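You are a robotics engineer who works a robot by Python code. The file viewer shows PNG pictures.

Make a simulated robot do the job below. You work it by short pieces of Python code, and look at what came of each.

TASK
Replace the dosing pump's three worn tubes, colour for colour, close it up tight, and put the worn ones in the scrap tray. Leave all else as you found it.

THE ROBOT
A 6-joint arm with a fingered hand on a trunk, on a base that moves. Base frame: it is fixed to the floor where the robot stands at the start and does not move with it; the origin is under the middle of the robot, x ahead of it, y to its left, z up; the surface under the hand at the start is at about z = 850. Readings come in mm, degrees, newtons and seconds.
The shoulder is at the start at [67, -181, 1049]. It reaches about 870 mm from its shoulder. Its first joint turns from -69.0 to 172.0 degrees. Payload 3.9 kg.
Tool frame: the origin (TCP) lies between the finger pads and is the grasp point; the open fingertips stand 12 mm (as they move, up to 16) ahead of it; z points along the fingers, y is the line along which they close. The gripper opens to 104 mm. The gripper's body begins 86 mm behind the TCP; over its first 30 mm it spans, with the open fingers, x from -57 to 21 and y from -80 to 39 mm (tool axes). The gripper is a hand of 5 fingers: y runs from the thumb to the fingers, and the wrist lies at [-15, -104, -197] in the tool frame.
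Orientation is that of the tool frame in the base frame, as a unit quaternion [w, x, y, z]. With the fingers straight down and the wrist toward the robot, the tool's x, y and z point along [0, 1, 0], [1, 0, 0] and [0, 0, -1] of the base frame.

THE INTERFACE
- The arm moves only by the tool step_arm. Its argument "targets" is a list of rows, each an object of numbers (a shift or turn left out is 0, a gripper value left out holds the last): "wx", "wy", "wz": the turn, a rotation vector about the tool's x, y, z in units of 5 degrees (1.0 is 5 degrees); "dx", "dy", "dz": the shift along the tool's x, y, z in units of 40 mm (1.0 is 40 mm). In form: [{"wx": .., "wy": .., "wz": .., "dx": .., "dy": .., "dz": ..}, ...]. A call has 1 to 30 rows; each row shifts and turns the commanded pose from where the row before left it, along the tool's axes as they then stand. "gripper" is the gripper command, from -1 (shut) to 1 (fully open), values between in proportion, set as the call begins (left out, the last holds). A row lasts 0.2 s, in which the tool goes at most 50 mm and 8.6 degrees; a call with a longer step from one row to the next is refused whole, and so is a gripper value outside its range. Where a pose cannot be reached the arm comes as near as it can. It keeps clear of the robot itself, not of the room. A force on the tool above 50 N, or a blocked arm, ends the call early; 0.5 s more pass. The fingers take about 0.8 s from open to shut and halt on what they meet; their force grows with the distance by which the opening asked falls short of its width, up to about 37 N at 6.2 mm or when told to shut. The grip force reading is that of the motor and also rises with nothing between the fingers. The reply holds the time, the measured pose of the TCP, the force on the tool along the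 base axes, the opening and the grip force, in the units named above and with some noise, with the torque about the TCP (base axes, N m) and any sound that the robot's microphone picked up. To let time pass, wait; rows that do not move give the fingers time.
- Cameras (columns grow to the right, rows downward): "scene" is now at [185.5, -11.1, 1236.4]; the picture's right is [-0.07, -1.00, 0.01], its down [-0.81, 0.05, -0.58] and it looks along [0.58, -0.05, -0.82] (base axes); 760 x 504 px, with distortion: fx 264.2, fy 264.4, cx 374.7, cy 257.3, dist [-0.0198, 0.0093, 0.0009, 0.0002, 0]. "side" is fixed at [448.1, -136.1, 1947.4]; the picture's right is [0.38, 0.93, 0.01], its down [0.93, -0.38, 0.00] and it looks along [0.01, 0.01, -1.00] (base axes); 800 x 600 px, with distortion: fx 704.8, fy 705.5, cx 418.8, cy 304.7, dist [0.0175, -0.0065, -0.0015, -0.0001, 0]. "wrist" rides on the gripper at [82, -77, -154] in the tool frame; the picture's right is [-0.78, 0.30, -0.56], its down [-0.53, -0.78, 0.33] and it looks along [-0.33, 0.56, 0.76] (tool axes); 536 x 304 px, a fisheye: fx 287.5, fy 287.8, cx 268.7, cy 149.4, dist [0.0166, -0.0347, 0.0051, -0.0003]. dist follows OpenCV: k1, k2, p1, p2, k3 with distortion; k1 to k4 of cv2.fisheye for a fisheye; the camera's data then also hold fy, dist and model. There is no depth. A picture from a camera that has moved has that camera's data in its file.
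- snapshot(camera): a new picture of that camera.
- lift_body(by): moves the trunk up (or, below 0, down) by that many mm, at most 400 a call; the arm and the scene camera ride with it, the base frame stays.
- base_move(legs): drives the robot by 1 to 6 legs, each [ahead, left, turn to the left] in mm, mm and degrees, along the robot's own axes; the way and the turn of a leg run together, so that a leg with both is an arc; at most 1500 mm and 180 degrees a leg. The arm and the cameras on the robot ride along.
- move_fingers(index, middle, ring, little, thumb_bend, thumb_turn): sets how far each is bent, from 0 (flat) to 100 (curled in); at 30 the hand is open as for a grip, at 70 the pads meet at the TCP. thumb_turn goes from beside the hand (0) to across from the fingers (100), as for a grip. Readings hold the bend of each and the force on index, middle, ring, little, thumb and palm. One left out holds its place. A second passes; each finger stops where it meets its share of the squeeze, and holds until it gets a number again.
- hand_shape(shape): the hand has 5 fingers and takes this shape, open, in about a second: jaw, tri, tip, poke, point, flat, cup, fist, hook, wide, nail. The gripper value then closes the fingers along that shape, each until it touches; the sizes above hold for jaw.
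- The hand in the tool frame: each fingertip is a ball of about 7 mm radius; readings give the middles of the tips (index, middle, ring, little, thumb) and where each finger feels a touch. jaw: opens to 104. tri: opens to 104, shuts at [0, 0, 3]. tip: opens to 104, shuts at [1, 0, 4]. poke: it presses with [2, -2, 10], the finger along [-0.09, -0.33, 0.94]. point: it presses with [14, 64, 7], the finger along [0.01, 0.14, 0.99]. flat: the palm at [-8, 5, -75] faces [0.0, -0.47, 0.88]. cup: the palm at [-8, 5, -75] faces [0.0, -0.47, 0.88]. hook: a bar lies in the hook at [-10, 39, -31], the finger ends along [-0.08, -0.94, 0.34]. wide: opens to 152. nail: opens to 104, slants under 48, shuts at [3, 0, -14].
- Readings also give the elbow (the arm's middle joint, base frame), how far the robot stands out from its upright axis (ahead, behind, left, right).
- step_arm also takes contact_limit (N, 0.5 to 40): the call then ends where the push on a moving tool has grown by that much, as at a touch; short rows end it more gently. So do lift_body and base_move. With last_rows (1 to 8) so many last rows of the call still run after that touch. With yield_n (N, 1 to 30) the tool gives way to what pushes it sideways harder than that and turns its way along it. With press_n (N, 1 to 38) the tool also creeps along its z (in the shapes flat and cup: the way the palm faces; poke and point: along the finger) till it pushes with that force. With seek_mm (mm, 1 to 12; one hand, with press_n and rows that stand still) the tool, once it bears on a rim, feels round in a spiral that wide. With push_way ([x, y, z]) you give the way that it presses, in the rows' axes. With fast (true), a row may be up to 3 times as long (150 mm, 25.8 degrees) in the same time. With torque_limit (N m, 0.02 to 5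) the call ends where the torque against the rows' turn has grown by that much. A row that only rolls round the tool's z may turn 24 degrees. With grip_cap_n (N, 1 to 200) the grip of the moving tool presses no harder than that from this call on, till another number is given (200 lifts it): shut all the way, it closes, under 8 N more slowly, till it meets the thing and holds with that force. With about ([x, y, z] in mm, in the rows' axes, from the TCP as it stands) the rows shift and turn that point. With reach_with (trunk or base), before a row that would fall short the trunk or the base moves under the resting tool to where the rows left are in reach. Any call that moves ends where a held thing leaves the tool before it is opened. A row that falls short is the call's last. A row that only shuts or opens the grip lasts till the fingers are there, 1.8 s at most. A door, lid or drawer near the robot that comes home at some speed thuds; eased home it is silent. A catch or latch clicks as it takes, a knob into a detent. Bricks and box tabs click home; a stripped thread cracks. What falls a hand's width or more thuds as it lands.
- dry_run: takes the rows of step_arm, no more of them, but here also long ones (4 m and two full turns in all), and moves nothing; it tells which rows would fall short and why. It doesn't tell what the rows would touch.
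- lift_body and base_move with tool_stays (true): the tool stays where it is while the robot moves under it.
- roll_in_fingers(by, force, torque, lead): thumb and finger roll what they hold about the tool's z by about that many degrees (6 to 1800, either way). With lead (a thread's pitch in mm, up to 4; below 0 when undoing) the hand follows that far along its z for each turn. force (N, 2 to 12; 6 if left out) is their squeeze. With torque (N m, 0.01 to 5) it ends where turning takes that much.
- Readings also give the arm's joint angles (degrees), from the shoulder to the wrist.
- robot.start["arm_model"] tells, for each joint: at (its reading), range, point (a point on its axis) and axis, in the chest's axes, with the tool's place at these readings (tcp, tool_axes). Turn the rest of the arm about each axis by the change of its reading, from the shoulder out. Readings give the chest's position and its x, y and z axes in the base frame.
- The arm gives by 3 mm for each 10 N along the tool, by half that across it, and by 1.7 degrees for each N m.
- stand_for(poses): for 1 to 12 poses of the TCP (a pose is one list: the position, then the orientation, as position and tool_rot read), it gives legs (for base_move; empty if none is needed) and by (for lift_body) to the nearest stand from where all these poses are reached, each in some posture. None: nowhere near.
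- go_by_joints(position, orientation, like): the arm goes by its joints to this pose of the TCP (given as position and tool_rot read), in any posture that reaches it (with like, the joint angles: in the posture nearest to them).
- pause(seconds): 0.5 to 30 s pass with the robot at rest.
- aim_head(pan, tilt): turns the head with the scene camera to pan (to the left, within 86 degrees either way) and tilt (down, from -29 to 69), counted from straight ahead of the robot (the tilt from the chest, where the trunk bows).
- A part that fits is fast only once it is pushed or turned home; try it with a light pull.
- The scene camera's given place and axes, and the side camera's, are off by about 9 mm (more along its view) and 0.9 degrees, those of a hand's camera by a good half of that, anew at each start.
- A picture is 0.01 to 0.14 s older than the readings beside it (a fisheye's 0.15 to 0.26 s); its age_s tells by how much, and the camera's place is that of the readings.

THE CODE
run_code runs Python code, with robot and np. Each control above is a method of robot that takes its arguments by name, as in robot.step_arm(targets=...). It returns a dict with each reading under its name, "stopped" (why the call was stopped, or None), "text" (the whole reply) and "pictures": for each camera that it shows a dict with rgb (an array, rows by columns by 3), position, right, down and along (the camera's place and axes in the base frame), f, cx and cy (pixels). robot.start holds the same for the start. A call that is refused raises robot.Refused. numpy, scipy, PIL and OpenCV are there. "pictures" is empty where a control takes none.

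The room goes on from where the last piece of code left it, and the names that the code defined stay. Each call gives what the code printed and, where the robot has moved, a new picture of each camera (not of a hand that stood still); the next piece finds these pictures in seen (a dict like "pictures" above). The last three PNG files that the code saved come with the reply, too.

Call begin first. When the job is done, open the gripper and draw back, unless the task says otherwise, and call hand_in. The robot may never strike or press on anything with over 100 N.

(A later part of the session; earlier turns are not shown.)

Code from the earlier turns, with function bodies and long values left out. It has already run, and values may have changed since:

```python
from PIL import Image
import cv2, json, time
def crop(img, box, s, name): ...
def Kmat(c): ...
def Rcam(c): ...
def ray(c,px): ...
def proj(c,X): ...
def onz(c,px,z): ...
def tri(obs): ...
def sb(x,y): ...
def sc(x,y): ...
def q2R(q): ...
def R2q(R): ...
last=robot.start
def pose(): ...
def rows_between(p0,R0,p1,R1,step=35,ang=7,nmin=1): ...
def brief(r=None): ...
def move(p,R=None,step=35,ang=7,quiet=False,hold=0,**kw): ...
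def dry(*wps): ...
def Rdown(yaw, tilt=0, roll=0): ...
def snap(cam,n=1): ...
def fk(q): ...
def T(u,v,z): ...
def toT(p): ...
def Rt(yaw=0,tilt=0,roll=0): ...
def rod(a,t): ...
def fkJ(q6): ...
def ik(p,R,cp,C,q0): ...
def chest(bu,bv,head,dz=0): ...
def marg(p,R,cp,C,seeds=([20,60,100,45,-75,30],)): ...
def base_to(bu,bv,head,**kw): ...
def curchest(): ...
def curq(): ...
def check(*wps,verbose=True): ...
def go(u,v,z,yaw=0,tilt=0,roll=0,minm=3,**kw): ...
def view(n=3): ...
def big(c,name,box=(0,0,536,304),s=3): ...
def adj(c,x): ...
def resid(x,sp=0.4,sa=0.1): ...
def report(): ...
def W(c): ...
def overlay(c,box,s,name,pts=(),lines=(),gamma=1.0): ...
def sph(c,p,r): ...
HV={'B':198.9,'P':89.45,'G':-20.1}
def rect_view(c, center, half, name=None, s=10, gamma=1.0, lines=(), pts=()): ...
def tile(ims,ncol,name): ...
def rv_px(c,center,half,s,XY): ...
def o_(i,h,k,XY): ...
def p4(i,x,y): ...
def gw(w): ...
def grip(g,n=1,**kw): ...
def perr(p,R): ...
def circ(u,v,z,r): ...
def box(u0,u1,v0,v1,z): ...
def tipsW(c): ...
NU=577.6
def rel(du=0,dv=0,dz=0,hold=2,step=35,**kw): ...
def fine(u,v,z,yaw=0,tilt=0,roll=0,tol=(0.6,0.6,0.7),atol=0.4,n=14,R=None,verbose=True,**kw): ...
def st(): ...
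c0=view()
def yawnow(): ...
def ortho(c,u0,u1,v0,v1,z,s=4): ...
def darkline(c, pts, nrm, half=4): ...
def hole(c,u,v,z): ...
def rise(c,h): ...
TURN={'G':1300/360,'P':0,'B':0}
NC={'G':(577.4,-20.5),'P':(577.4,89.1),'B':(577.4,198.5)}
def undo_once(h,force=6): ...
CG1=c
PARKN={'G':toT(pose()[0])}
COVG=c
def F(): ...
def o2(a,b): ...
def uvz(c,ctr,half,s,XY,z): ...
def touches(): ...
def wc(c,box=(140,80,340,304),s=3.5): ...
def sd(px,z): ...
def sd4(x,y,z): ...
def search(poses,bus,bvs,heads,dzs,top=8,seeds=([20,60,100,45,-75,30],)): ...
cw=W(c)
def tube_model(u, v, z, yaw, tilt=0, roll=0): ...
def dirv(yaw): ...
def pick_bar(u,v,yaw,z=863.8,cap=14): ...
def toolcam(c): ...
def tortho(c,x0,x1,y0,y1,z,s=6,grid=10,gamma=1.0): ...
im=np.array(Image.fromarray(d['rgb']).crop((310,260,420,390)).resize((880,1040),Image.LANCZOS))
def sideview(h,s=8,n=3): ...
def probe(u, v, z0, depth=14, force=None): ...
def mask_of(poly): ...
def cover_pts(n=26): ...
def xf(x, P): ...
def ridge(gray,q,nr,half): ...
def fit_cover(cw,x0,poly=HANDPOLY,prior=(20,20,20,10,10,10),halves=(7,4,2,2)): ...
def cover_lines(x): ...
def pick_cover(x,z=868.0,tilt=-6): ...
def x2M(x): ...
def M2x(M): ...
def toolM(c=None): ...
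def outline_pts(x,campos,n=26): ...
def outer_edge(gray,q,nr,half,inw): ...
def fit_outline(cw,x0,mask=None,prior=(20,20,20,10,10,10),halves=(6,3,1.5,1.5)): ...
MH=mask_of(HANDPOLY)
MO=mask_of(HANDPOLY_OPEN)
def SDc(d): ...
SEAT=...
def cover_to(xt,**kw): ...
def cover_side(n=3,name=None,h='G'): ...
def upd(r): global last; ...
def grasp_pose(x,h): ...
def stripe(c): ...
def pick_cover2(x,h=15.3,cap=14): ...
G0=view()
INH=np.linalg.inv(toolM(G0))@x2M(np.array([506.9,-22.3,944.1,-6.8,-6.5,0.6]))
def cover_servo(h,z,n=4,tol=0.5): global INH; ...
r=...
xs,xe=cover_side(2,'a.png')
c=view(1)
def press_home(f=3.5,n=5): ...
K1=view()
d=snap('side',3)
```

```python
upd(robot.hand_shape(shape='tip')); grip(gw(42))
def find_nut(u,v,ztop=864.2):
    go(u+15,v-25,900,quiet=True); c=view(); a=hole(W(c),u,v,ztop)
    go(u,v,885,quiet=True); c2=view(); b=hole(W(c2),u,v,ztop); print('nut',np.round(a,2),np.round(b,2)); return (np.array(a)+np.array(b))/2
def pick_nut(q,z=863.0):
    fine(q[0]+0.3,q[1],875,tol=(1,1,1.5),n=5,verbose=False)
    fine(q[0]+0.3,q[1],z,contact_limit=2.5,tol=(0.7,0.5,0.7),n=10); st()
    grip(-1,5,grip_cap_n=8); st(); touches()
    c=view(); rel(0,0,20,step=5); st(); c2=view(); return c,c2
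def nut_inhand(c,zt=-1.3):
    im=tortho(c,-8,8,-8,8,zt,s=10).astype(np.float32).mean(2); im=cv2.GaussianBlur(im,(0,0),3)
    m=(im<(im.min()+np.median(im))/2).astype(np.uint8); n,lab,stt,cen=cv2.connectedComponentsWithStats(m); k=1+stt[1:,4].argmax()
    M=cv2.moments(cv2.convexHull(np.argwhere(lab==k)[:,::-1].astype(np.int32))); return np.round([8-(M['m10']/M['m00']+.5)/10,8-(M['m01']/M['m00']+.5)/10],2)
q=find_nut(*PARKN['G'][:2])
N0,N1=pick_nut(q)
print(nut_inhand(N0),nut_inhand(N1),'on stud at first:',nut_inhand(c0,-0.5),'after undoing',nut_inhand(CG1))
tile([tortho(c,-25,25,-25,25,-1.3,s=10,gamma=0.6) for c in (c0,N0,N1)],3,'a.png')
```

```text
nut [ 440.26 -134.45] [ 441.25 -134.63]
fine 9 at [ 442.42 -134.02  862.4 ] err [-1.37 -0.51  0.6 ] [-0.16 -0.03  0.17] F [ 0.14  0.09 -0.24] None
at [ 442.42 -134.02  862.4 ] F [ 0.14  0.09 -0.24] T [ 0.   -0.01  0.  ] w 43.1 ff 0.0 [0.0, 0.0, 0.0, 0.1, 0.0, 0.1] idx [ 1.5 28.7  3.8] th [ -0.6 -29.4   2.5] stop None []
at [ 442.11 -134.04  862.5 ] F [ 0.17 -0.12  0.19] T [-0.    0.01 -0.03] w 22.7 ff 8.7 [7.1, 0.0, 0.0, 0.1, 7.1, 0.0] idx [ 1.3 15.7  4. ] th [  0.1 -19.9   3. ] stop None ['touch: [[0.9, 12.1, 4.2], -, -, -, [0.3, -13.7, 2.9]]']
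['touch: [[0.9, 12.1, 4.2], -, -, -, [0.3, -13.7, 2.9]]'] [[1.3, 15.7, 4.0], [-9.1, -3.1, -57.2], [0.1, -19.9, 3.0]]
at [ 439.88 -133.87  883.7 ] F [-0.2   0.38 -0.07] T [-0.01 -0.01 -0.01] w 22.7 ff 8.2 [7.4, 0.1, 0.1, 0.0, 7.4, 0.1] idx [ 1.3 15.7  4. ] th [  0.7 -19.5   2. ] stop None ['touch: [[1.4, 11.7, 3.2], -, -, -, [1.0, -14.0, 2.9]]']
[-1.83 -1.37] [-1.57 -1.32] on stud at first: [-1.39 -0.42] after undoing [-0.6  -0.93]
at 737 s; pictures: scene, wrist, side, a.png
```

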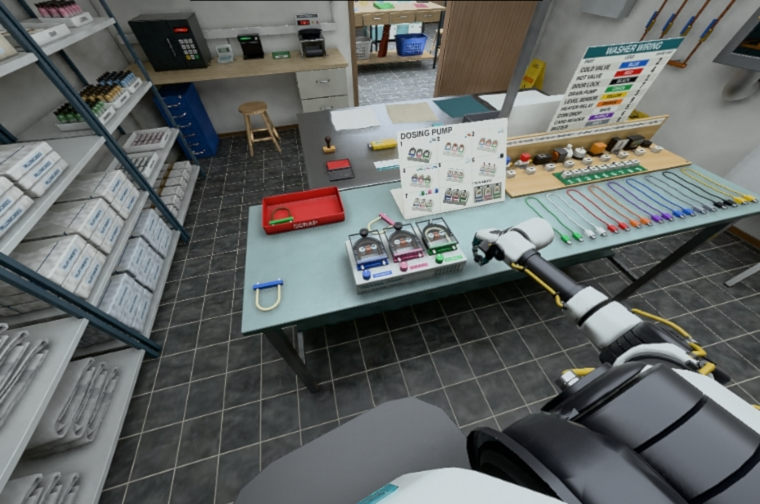

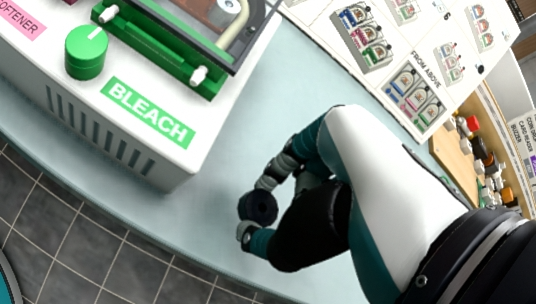

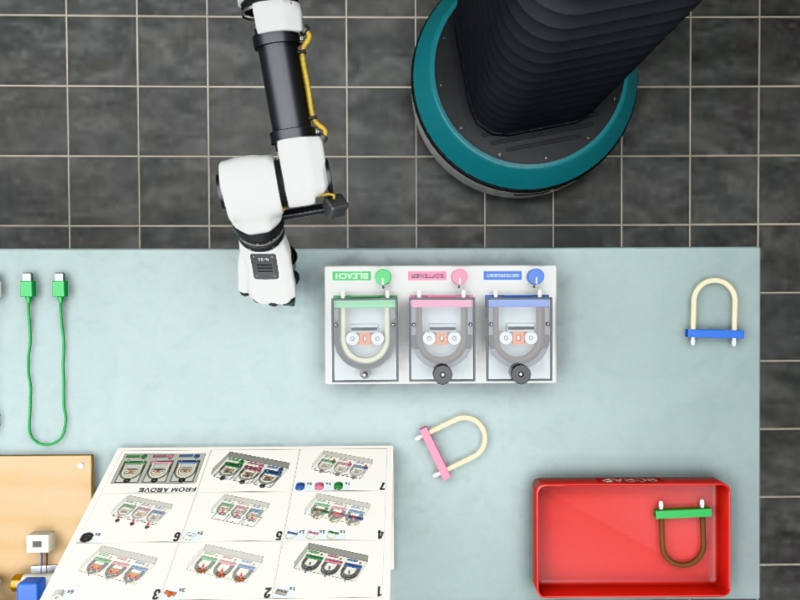

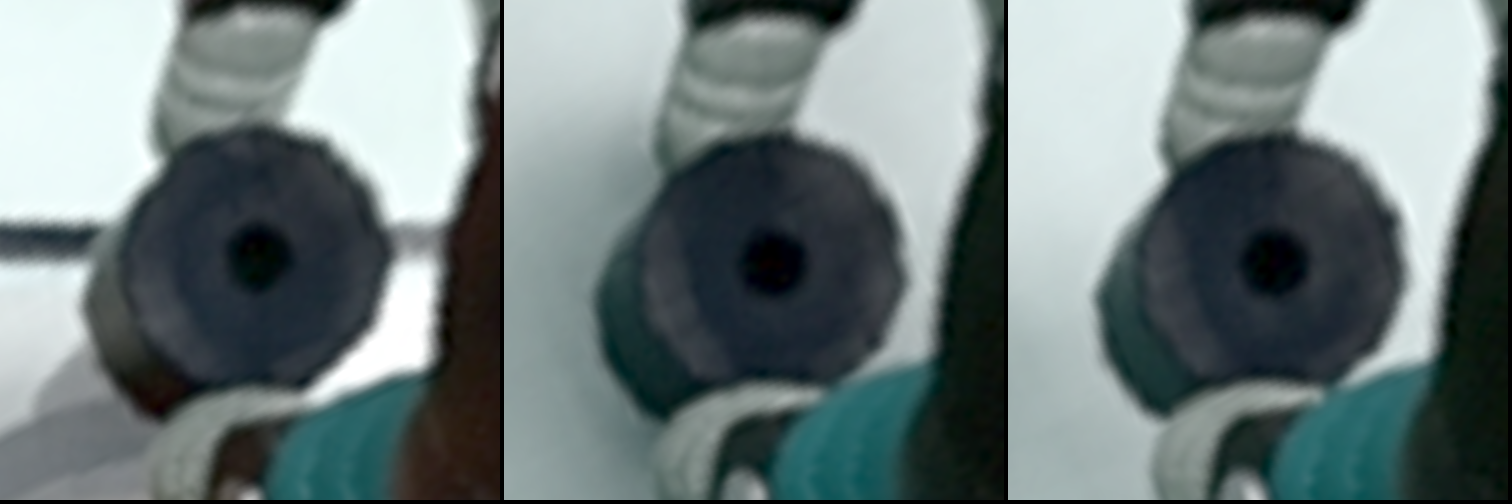

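```python
go(441,-134,985,quiet=True,step=20); go(578.4,-19.6,1000,quiet=True,step=20); st()
c=view(); print(nut_inhand(c)); cw=W(c)
print(fit_outline(cw,SEAT['G'],MH,prior=(5,5,.3,2,.2,.2)))
im=ortho(cw,577.5-20,577.5+20,-20.1-20,-20.1+20,951,s=20); cv2.drawMarker(im,(400,400),(255,0,0),cv2.MARKER_CROSS,20,1); Image.fromarray(im).save('a.png')
```

```text
Traceback (most recent call last):
  File "code69", line 2, in <module>
    go(441,-134,985,quiet=True,step=20); go(578.4,-19.6,1000,quiet=True,step=20); st()
                                         ~~^^^^^^^^^^^^^^^^^^^^^^^^^^^^^^^^^^^^^
  File "code14", line 6, in go
    if w<minm: raise RuntimeError('margin %.1f at %s'%(w,(u,v,z,yaw,tilt,roll)))
               ^^^^^^^^^^^^^^^^^^^^^^^^^^^^^^^^^^^^^^^^^^^^^^^^^^^^^^^^^^^^^^^^^
RuntimeError: margin -9.2 at (578.4, -19.6, 1000, 0, 0, 0)
at 739 s; pictures: scene, wrist, side
```

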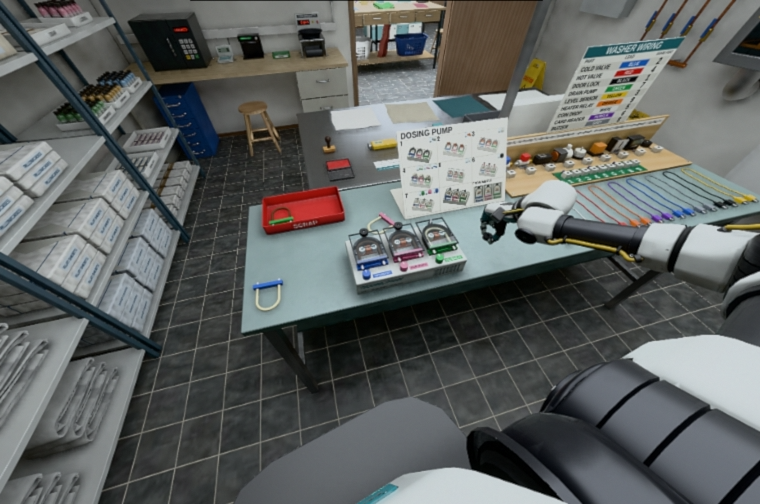

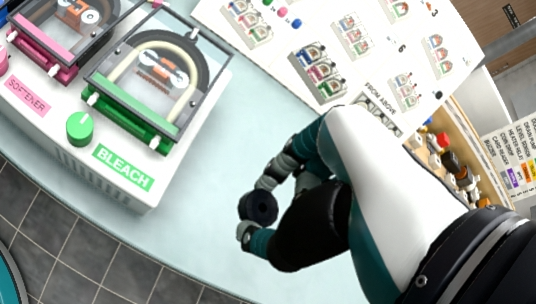

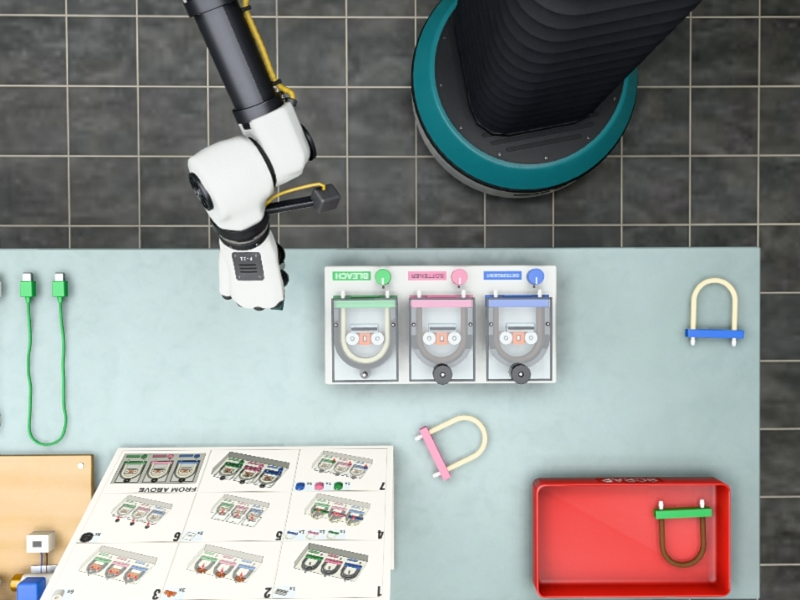

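```python
st(); print(last['joint angles'], curq()); cp,C=curchest()
for p in [T(441,-134,985),T(500,-110,985),T(520,-100,1000)]:
    for s in ([20,40,100,30,-80,30],[-28,114,100,57,-30,50]):
        q,e=ik(p,Rt(0),cp,C,s); print(toT(p),q,round(e,1))
check((T(470,-125,985),Rt(0)),(T(500,-110,985),Rt(0)))
```

```text
at [ 443.78 -135.52  976.5 ] F [ 0.09 -0.5   0.1 ] T [ 0.01  0.   -0.01] w 22.7 ff 8.2 [7.1, 0.1, 0.0, 0.0, 7.1, 0.1] idx [ 1.3 15.7  4. ] th [  0.7 -19.5   2. ] stop None ['touch: [[1.2, 11.4, 4.3], -, -, -, [1.1, -14.0, 2.7]]']
[-27.0, 86.1, 0.0, 98.9, 57.8, -30.6, 37.0] [-27.   86.1  98.9  57.8 -30.6  37. ]
[ 441. -134.  985.] [-24.73  85.02  98.91  58.97 -33.34  35.  ] 2.7
[ 441. -134.  985.] [-24.73  85.03  98.91  58.97 -33.34  35.  ] 2.7
[ 500. -110.  985.] [ 12.28  52.46  88.45  46.1  -64.68   9.9 ] 0.0
[ 500. -110.  985.] [-55.61 114.77  84.67  25.83  -1.42  97.33] 0.3
[ 520. -100. 1000.] [ 19.4   48.16  85.54  42.63 -69.52   7.07] 0.0
[ 520. -100. 1000.] [-55.82 119.36  84.59  37.53  -1.55  90.21] 0.2
[ 470. -125.  985.] [-45.99 105.59  93.55  49.07 -11.59  64.68] err 0.0 worst 11.5
[ 500. -110.  985.] [-55.61 114.77  84.66  25.77  -1.41  97.39] err 0.3 worst 1.1
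at 739 s; pictures: none, as the robot has not moved
```

```python
qa=curq(); qb,_=ik(T(505,-110,995),Rt(0),cp,C,[20,40,100,30,-80,30])
path=[toT(cp+C@fkJ(qa+(qb-qa)*s)[0]) for s in np.linspace(0,1,6)]; print(np.array(path))
assert min(p[2] for p in path)>965
r=upd(robot.go_by_joints(position=[float(x) for x in T(505,-110,995)],orientation=R2q(Rt(0)),like=[float(x) for x in (qb[0],qb[1],0,qb[2],qb[3],qb[4],qb[5])])); st(); print(last['joint angles'])
go(578.4,-19.6,1000,quiet=True,step=20); st()
c=view(); print(nut_inhand(c)); cw=W(c)
print(fit_outline(cw,SEAT['G'],MH,prior=(5,5,.3,2,.2,.2)))
im=ortho(cw,577.5-20,577.5+20,-20.1-20,-20.1+20,951,s=20); cv2.drawMarker(im,(400,400),(255,0,0),cv2.MARKER_CROSS,20,1); Image.fromarray(im).save('a.png')
```

```text
[[ 442.32 -132.59  979.92]
 [ 452.2  -151.01  987.94]
 [ 461.68 -158.56  990.95]
 [ 472.95 -154.29  991.12]
 [ 487.33 -137.91  991.38]
 [ 505.02 -109.95  995.01]]
at [ 504.27 -110.12  994.1 ] F [-0.13 -0.48 -0.3 ] T [ 0.01 -0.03  0.01] w 22.7 ff 8.6 [7.2, 0.0, 0.0, 0.0, 7.2, 0.0] idx [ 1.3 15.7  4. ] th [  0.7 -19.5   2. ] stop None ['touch: [[0.9, 12.2, 4.2], -, -, -, [0.8, -14.2, 2.7]]']
[13.5, 52.9, 0.0, 89.0, 46.4, -66.3, 10.0]
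at [ 579.79  -18.88 1001.8 ] F [ 0.98 -0.03 -0.5 ] T [ 0.02 -0.01 -0.03] w 22.7 ff 7.8 [7.1, 0.1, 0.0, 0.1, 7.2, 0.0] idx [ 1.3 15.7  4. ] th [  0.7 -19.5   2. ] stop None ['touch: [[0.9, 12.2, 4.3], -, -, -, [1.1, -14.0, 3.3]]']
[-2.06 -1.4 ]
(array([512.61, -19.38, 936.68,  -0.06,   0.01,  -0.03]), [24, 10, 0, 16], 0.05)
at 743 s; pictures: scene, wrist, side, a.png
```

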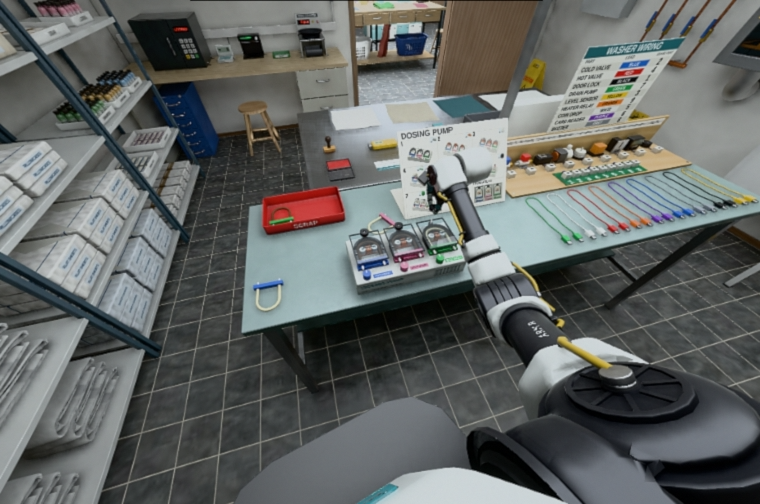

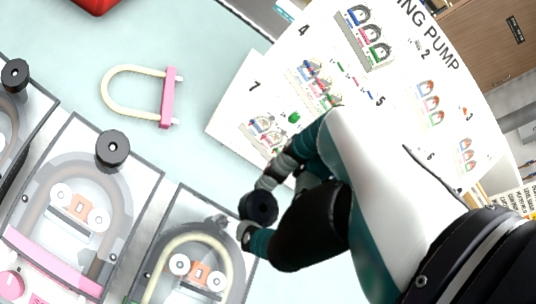

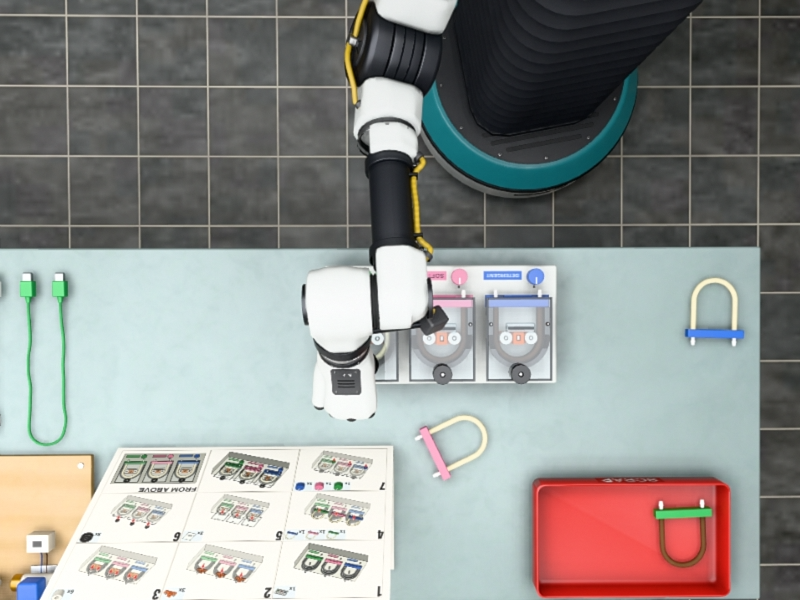

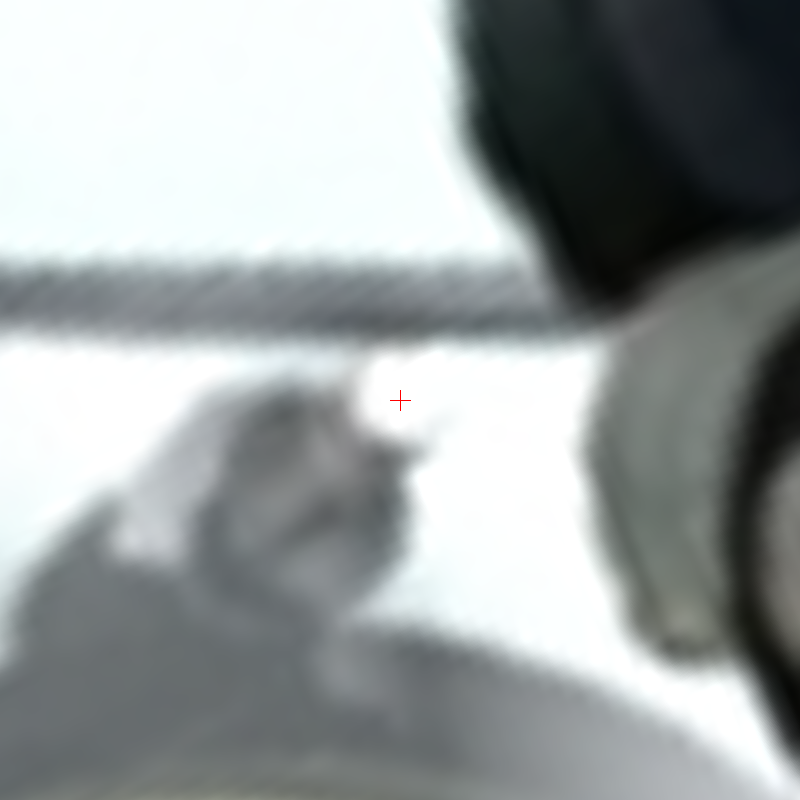

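```python
fine(578.8,-18.9,968.5,tol=(0.5,0.5,1.2),atol=0.35,n=12,step=15); st()
r=rel(0,0,-14,step=1,contact_limit=2.5); st()
upd(robot.pause(seconds=0.5)); st(); c=view(); print(nut_inhand(c))
tile([tortho(c,-25,25,-25,25,-1.3,s=10,gamma=0.6)],1,'a.png')
```

```text
fine 8 at [579.09 -19.27 968.6 ] err [-0.29  0.37 -0.1 ] [-0.25  0.03 -0.08] F [-0.13  0.08 -0.13] None
at [579.09 -19.27 968.6 ] F [-0.13  0.08 -0.13] T [-0.02 -0.01  0.01] w 22.7 ff 7.8 [7.2, 0.0, 0.0, 0.1, 7.2, 0.0] idx [ 1.3 15.7  4. ] th [  0.7 -19.5   2. ] stop None ['touch: [[1.2, 11.7, 3.6], -, -, -, [0.2, -13.9, 2.9]]']
at [579.9  -18.08 957.6 ] F [-1.56  0.12  0.5 ] T [0.01 0.01 0.01] w 19.9 ff 8.1 [6.2, 0.0, 0.0, 0.0, 8.5, 0.0] idx [ 0.4 17.   3.9] th [ -0.7 -19.2   2.9] stop stopped in row 13: the force on the tool changed by as much as was asked; the commanded pose now lies on the row's line, as far along as the tool got ['touch: [[-0.3, 11.7, 4.4], -, -, -, [0.2, -13.7, 3.0]]']
at [579.9  -18.08 957.7 ] F [-2.37  0.31  0.08] T [0.02 0.02 0.03] w 19.9 ff 8.1 [6.1, 0.0, 0.0, 0.0, 8.5, 0.0] idx [ 0.4 17.   3.9] th [ -0.7 -19.2   2.9] stop None ['touch: [[0.2, 12.3, 3.8], -, -, -, [0.2, -14.4, 3.2]]']
[-2.36 -1.28]
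at 754 s; pictures: scene, wrist, side, a.png
```

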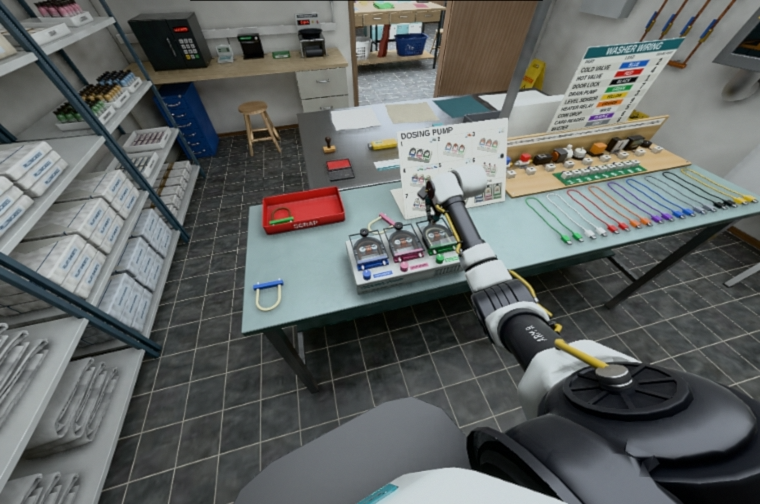

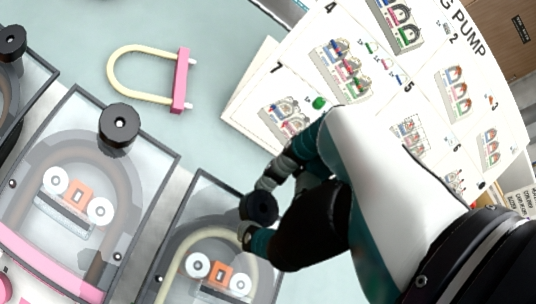

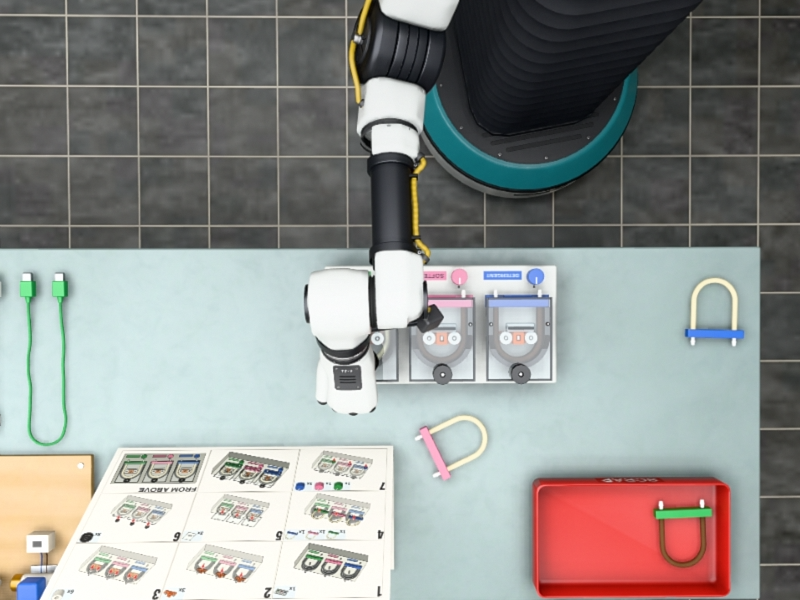

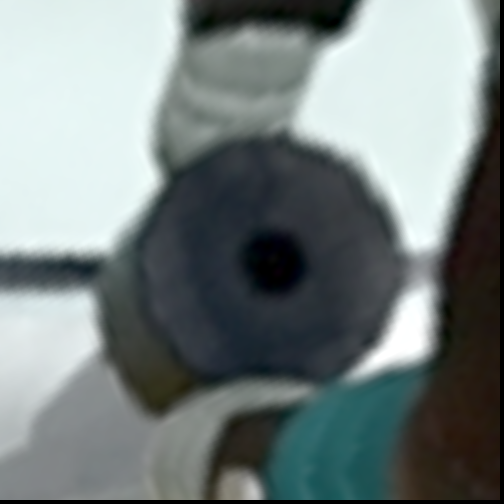

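```python
rel(-1.6,-1.2,0,hold=3); st()
press_home(1.5,4)
r=upd(robot.roll_in_fingers(by=720,force=6,lead=1.0,torque=0.1)); print(r['text'].split('head pan')[1][20:]); st(); print(yawnow()); TON={'G':r['fingers rolled']/360}
c=view(); print(rise(c,'G'))
tile([rect_view(W(c),T(NU,HV['G'],950),(30,30),s=10,gamma=0.6,lines=[circ(NU,HV['G'],953.6,13)])],1,'a.png')
```

```text
at [577.08 -19.65 959.6 ] F [ 0.29  0.76 -0.34] T [ 0.01  0.   -0.05] w 22.9 ff 8.4 [7.8, 0.0, 0.0, 0.0, 6.9, 0.0] idx [ 0.4 17.   3.9] th [  1.  -18.9   3.1] stop None ['touch: [[-0.2, 12.2, 4.5], -, -, -, [0.9, -12.9, 3.6]]']
at [577.75 -19.17 957.  ] F [2.02 1.94 1.06] T [-0.03 -0.02  0.02] w 22.4 ff 7.8 [8.6, 0.0, 0.0, 0.1, 6.8, 0.1] idx [ 0.4 17.   3.9] th [  1.4 -18.4   1.8] stop None ['touch: [[-0.8, 12.9, 4.2], -, -, -, [-0.9, -12.8, 2.1]]']
]
fingers rolled: 719.0
strokes: 18
at [578.29 -19.17 952.6 ] F [-0.28 -0.11  0.4 ] T [-0.02  0.01 -0.02] w 29.0 ff 0.0 [0.1, 0.1, 0.1, 0.0, 0.0, 0.0] idx [ 5.8 21.3  4.2] th [ -5.4 -22.4   3.2] stop None ['fingers rolled: 719.0']
0.07897528134416702
(3.46, array([ 1.61, -1.71]))
at 796 s; pictures: scene, wrist, side, a.png
```

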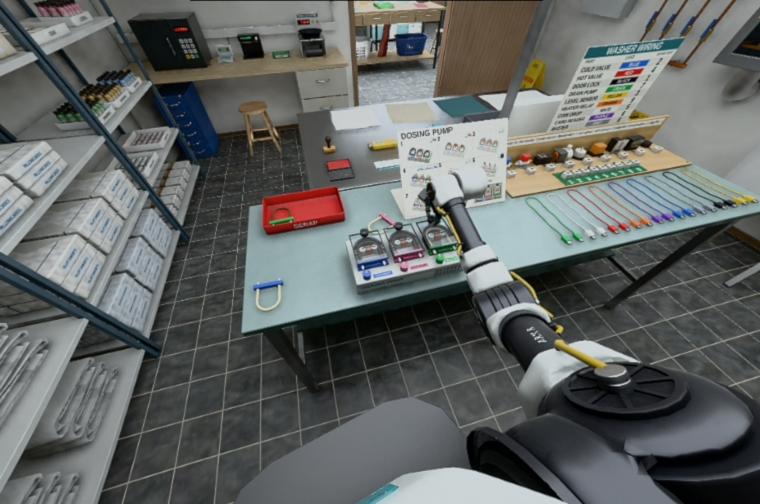

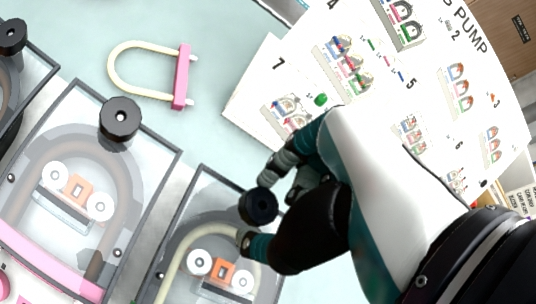

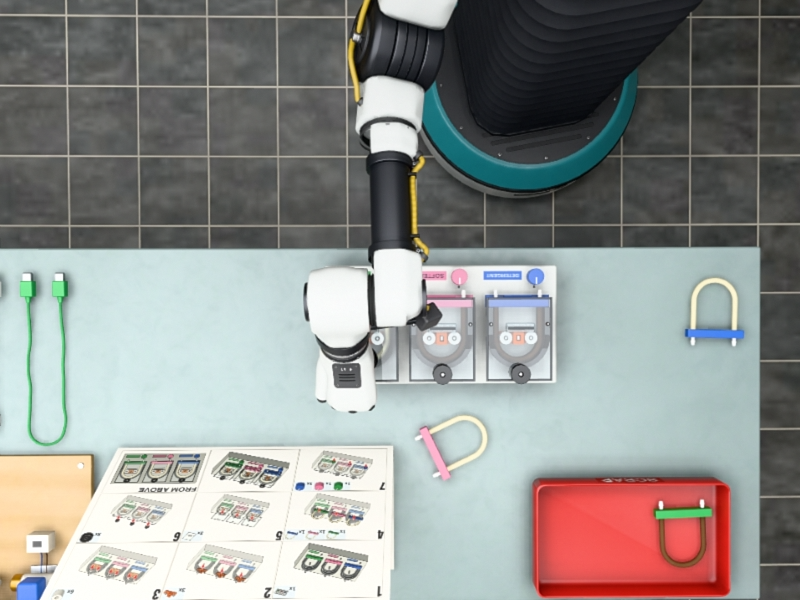

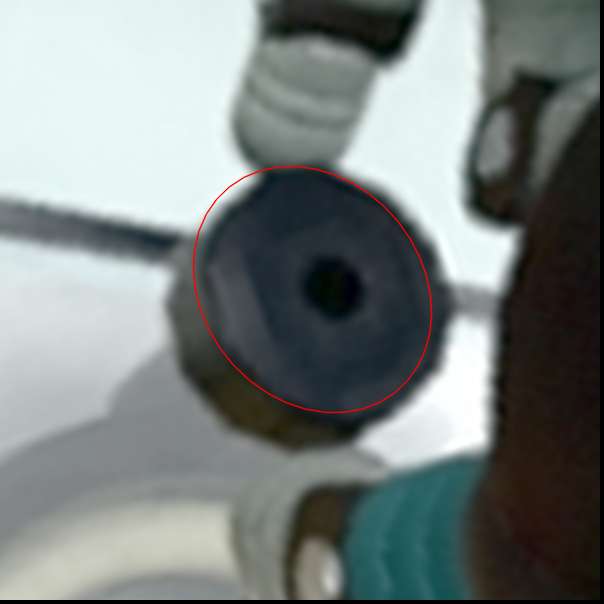

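```python
def on_once(h,z,by,force=6,torque=0.1,lead=1.0):
    grip(gw(36)); fine(NC[h][0]+0.3,NC[h][1]+0.5,z,tol=(0.6,0.6,0.8),n=8,verbose=False)
    r=upd(robot.roll_in_fingers(by=by,force=force,lead=lead,torque=torque)); TON[h]=TON.get(h,0)+r['fingers rolled']/360
    print(h,'turns on',round(TON[h],2),r['text'].split('head pan')[1][20:].replace('\n','; ')); st(); print('yaw',yawnow())
    c=view(); print('rise',rise(c,h)); return r,c
r,c=on_once('G',956,1000)
tile([rect_view(W(x),T(NU,HV['G'],950),(30,30),s=10,gamma=0.6,lines=[circ(NU,HV['G'],953.6,13)]) for x in (c0,c)],2,'a.png')
```

```text
G turns on 3.21 ]; fingers rolled: 438.0; strokes: 12; stopped: the twist at the wrist rose to the torque asked for
at [580.92 -17.13 950.6 ] F [-0.31  0.19  0.7 ] T [0.02 0.01 0.  ] w 30.6 ff 0.0 [0.0, 0.1, 0.0, 0.1, 0.6, 0.0] idx [ 1.4 19.2  4.3] th [ -2.5 -23.3   2.5] stop the twist at the wrist rose to the torque asked for ['touch: [-, -, -, -, [0.6, -25.8, 11.8]]', 'fingers rolled: 438.0']
yaw -31.890269033288572
rise (1.75, array([ 0.62, -1.13]))
at 839 s; pictures: scene, wrist, side, a.png
```

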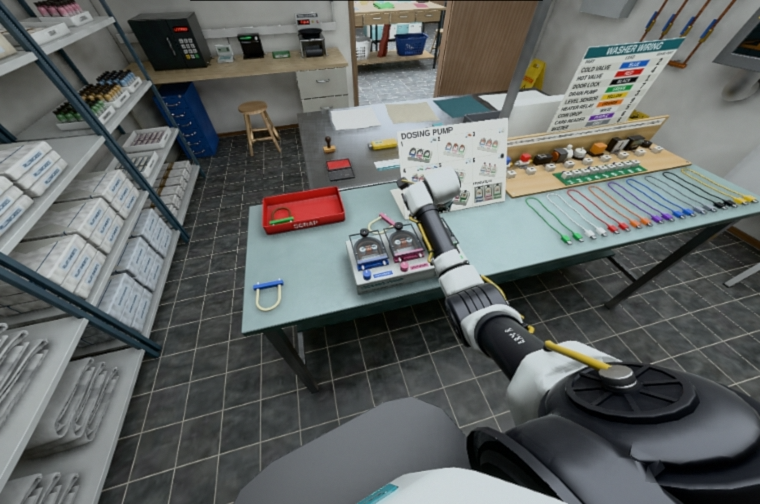

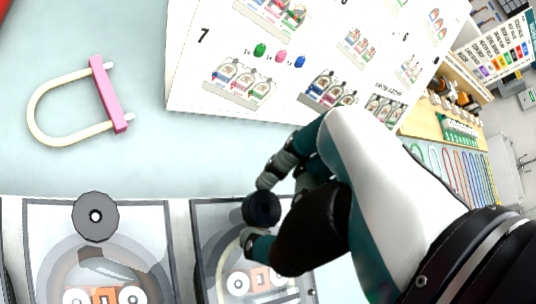

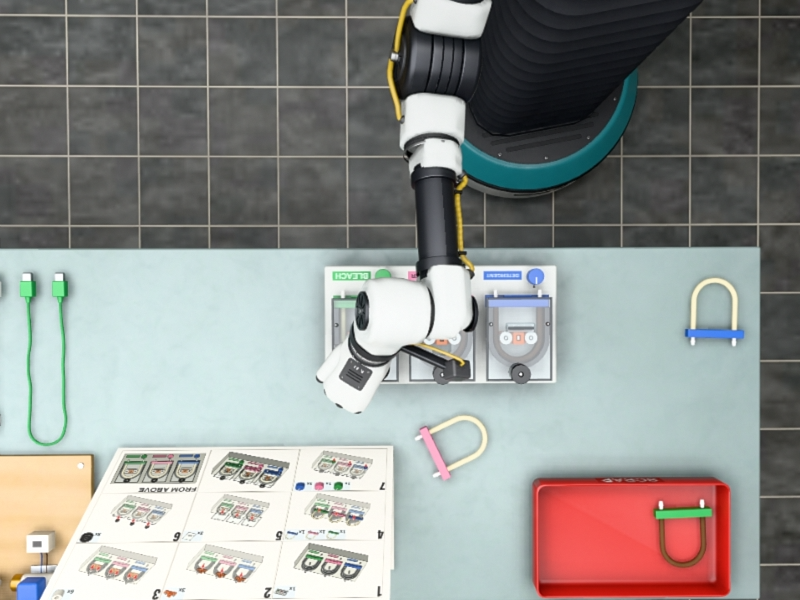

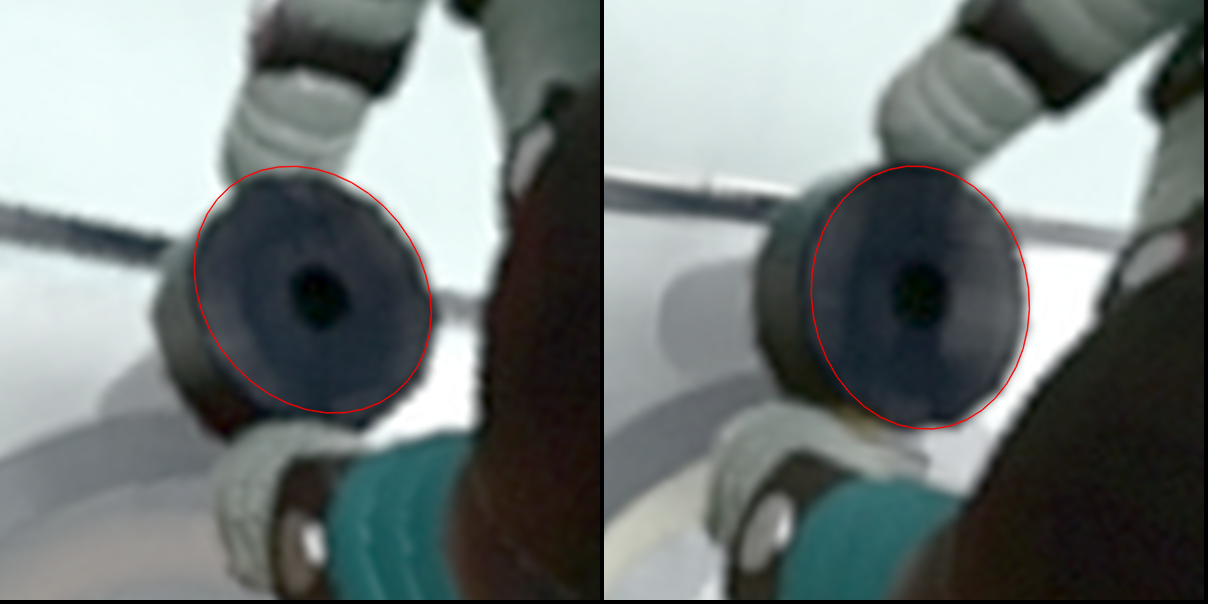

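```python
def Tz(n=3):
    v=[toT(last['torque'])[2]]
    for i in range(n-1): v.append(toT(upd(robot.step_arm(targets=[dict(dx=0)]*2))['torque'])[2])
    return float(np.mean(v))
def facet(c,h,z=954.8):
    # turn of the nut's 12 facets, modulo 30 degrees, from its outline on the far side
    cw=W(c); hu,hv=hole(cw,577.6,HV[h],z); g=np.asarray(c['rgb']).astype(np.float32).mean(2)
    return hu,hv
def wrist_turn(h,sign,start,steps,step=4,limit=0.15,cap=15,z=954.0):
    # sign +1: clockwise seen from above (tighten)
    grip(gw(38)); rel(0,0,2)
    fine(NC[h][0]+0.5,NC[h][1]+0.7,z,start,tol=(0.6,0.6,0.6),n=10,verbose=False)
    grip(-1,5,grip_cap_n=cap); st(); t0=Tz(); y0=yawnow(); out=[]
    for i in range(steps):
        upd(robot.step_arm(targets=[dict(wz=sign*step/5)]+[dict(dx=0)]*2)); t=Tz(); out.append((round(float(y0-yawnow()),1),round(t,3)))
        if abs(t)>limit: break
    print('start',round(t0,3),out); st(); return out
o=wrist_turn('G',1,25,14)
```

```text
at [577.21 -19.17 952.7 ] F [-0.12  0.21  0.1 ] T [-0.02 -0.02 -0.03] w 21.2 ff 14.7 [13.3, 0.1, 0.0, 0.1, 14.0, 0.1] idx [ 0.3 16.8  3.4] th [ -0.1 -18.5   3.5] stop None ['touch: [[0.1, 13.0, 3.7], -, -, -, [-0.6, -12.3, 2.8]]']
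start 0.003 [(4.2, 0.07), (7.8, 0.123), (11.8, 0.223)]
at [577.69 -19.3  953.6 ] F [-2.49  0.35  0.15] T [-0.05  0.01  0.25] w 20.0 ff 15.1 [14.2, 0.0, 0.1, 0.0, 16.7, 0.1] idx [ 0.2 15.9  4.4] th [ -1.1 -19.1   3.2] stop None ['touch: [[-0.5, 12.4, 4.2], -, -, -, [-0.3, -14.0, 2.7]]']
at 858 s; pictures: scene, wrist, side
```

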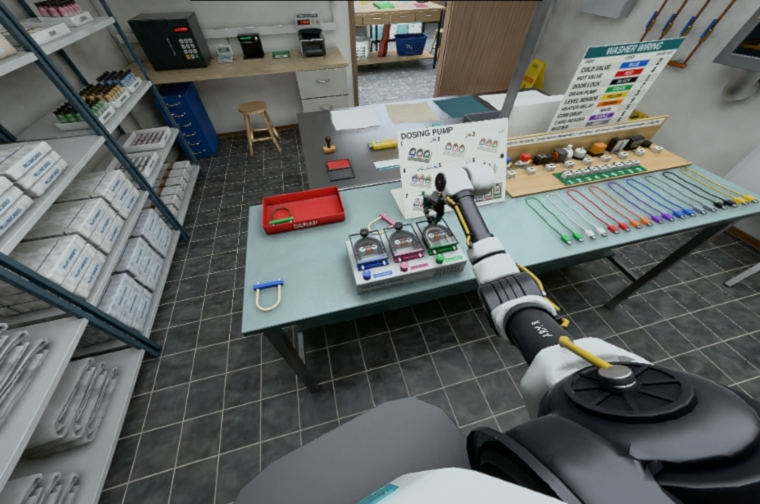

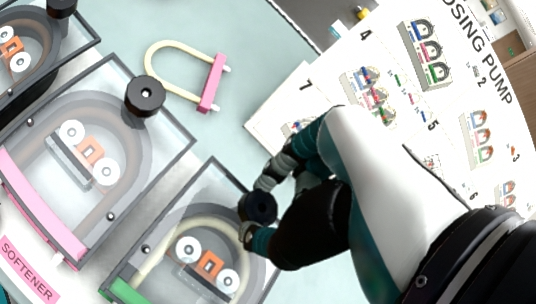

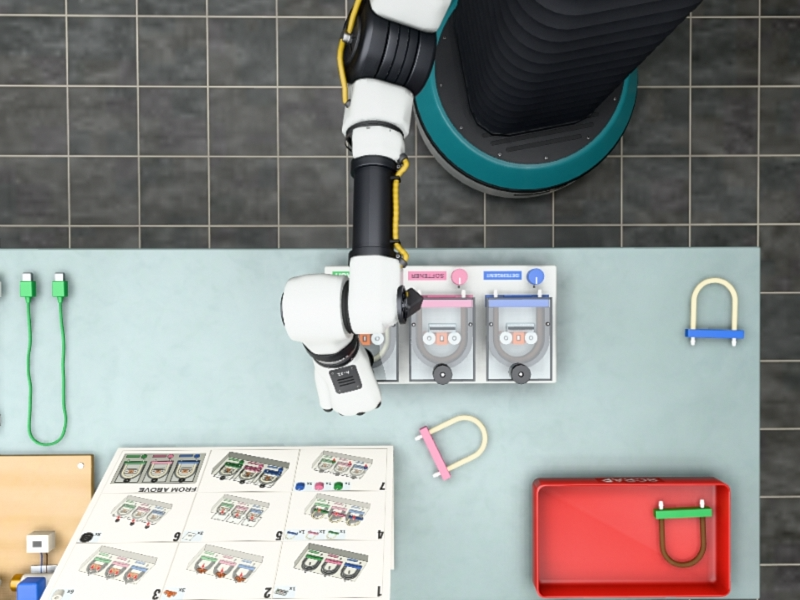

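```python
grip(gw(40),2); st(); rel(0,0,30,step=10)
go(578,HV['P'],985,0,quiet=True); cP=view(); print('G rise now (from afar)',hole(W(cP),577.6,HV['P'],954.8))
grip(gw(40)); fine(578,HV['P']+0.3,968,-20,tol=(1,1,1.5),n=5); fine(578,HV['P']+0.3,956,-20,tol=(1,1,1.5),n=5,contact_limit=3)
o=wrist_turn('P',-1,-20,14,limit=0.45,cap=20,z=954.2)
```

```text
at [577.53 -19.69 953.7 ] F [-0.67  0.31 -0.45] T [0.02 0.01 0.  ] w 40.2 ff 0.0 [0.0, 0.0, 0.0, 0.0, 0.0, 0.0] idx [ 0.1 27.   3.9] th [  0.4 -27.8   3.2] stop None []
G rise now (from afar) (577.0856944207958, 90.08758726374937)
fine 1 at [577.15  89.63 968.4 ] err [ 0.85  0.12 -0.4 ] [0.16 0.   0.35] F [ 0.05 -0.02 -0.07] None
fine 2 at [578.4   88.95 957.1 ] err [-0.4  0.8 -1.1] [ 0.24 -0.08 -0.16] F [0.2  0.21 0.09] None
at [578.06  90.32 953.8 ] F [ 0.31  0.15 -0.09] T [-0.01  0.01 -0.04] w 19.6 ff 20.3 [19.3, 0.1, 0.0, 0.0, 19.0, 0.0] idx [-0.8 17.2  4.1] th [  0.5 -16.3   2.8] stop None ['touch: [[0.2, 13.6, 4.3], -, -, -, [-0.6, -13.2, 3.2]]']
start -0.023 [(-4.1, -0.077), (-8.2, -0.087), (-12.1, -0.053), (-16.2, -0.06), (-19.8, -0.06), (-23.7, -0.04), (-28.2, -0.027), (-32.0, -0.06), (-36.2, -0.02), (-39.9, -0.043), (-44.1, -0.027), (-48.0, -0.06), (-52.0, -0.02), (-56.0, -0.033)]
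at [576.61  90.71 953.2 ] F [-3.36  0.64  0.08] T [ 0.02 -0.01 -0.05] w 19.1 ff 19.8 [17.9, 0.0, 0.1, 0.1, 20.3, 0.0] idx [ 0.1 15.9  3.3] th [  0.2 -18.1   2.5] stop None ['touch: [[0.8, 12.9, 4.3], -, -, -, [0.0, -13.1, 1.9]]']
at 898 s; pictures: scene, wrist, side
```

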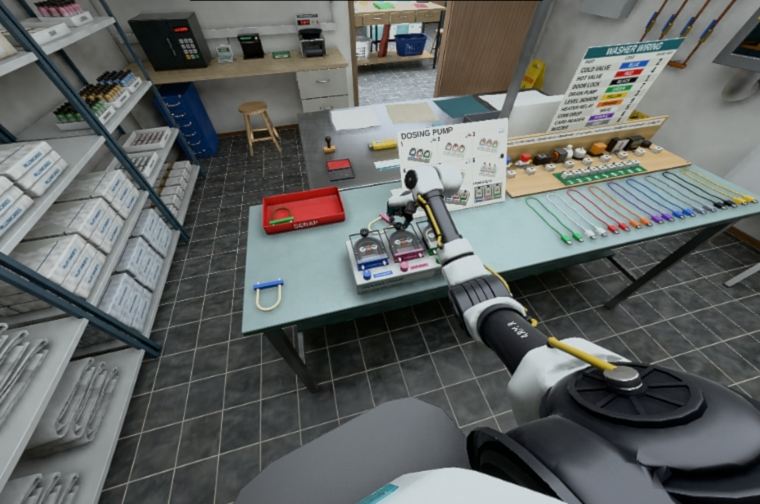

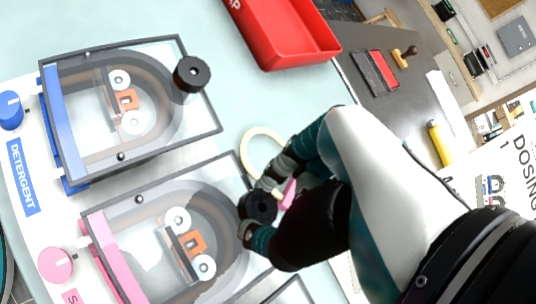

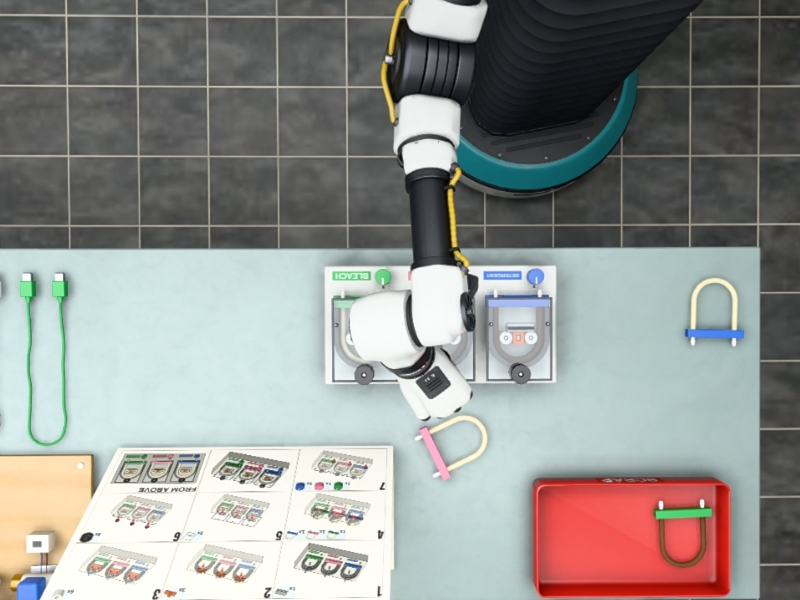

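```python
KNOWN=set(robot.start.keys())|{'mean force','touch','fingers rolled','strokes',"joints allow a turn about the tool's z of"}
KNOWNL=('time','position','tool_rot','force','mean force','torque','gripper_width','finger','shape','bend','touch','joint','elbow','trunk','robot x','stands','chest','head pan','strokes','stopped')
def upd(r):
    global last
    last=r
    for l in r['text'].split('\n'):
        if l.strip() and not l.startswith(KNOWNL): print('NOTE:',l)
    if r.get('stopped') and 'left the tool' in r['stopped']: raise RuntimeError(r['stopped'])
    return r
TURN['P']=56/360; NC['P']=(577.6,89.7)
for k in range(3):
    if undo_once('P'): break
```

```text
P turns 1.21 ]; fingers rolled: -380.0; strokes: 8
at [577.56  89.15 954.9 ] F [ 0.19  0.22 -0.07] T [0.04 0.09 0.  ] w 28.2 ff 0.0 [0.0, 0.0, 0.0, 0.1, 0.1, 0.1] idx [ 0.1 22.1  4.3] th [ -0.3 -23.2   2.6] stop None ['fingers rolled: -380.0']
P turns 2.68 ]; fingers rolled: -530.0; strokes: 6
at [578.3   89.45 955.6 ] F [-0.16  0.57  0.07] T [0.02 0.01 0.04] w 29.7 ff 0.1 [0.1, 0.1, 0.0, 0.1, 0.1, 0.0] idx [ 0.1 23.6  4.4] th [  0.  -24.2   3.3] stop None ['fingers rolled: -530.0']
P turns 4.16 ]; fingers rolled: -530.0; strokes: 6; stopped: it has come off its thread and is still held
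at [579.58  89.75 964.1 ] F [-0.76  0.02  0.5 ] T [-0.02 -0.01  0.01] w 21.9 ff 5.8 [5.6, 0.0, 0.0, 0.1, 5.6, 0.1] idx [-0.1 17.7  4.5] th [  1.3 -19.8   3. ] stop it has come off its thread and is still held ['touch: [[0.8, 12.5, 4.8], -, -, -, [-0.2, -13.5, 2.7]]', 'fingers rolled: -530.0']
at 1109 s; pictures: scene, wrist, side
```

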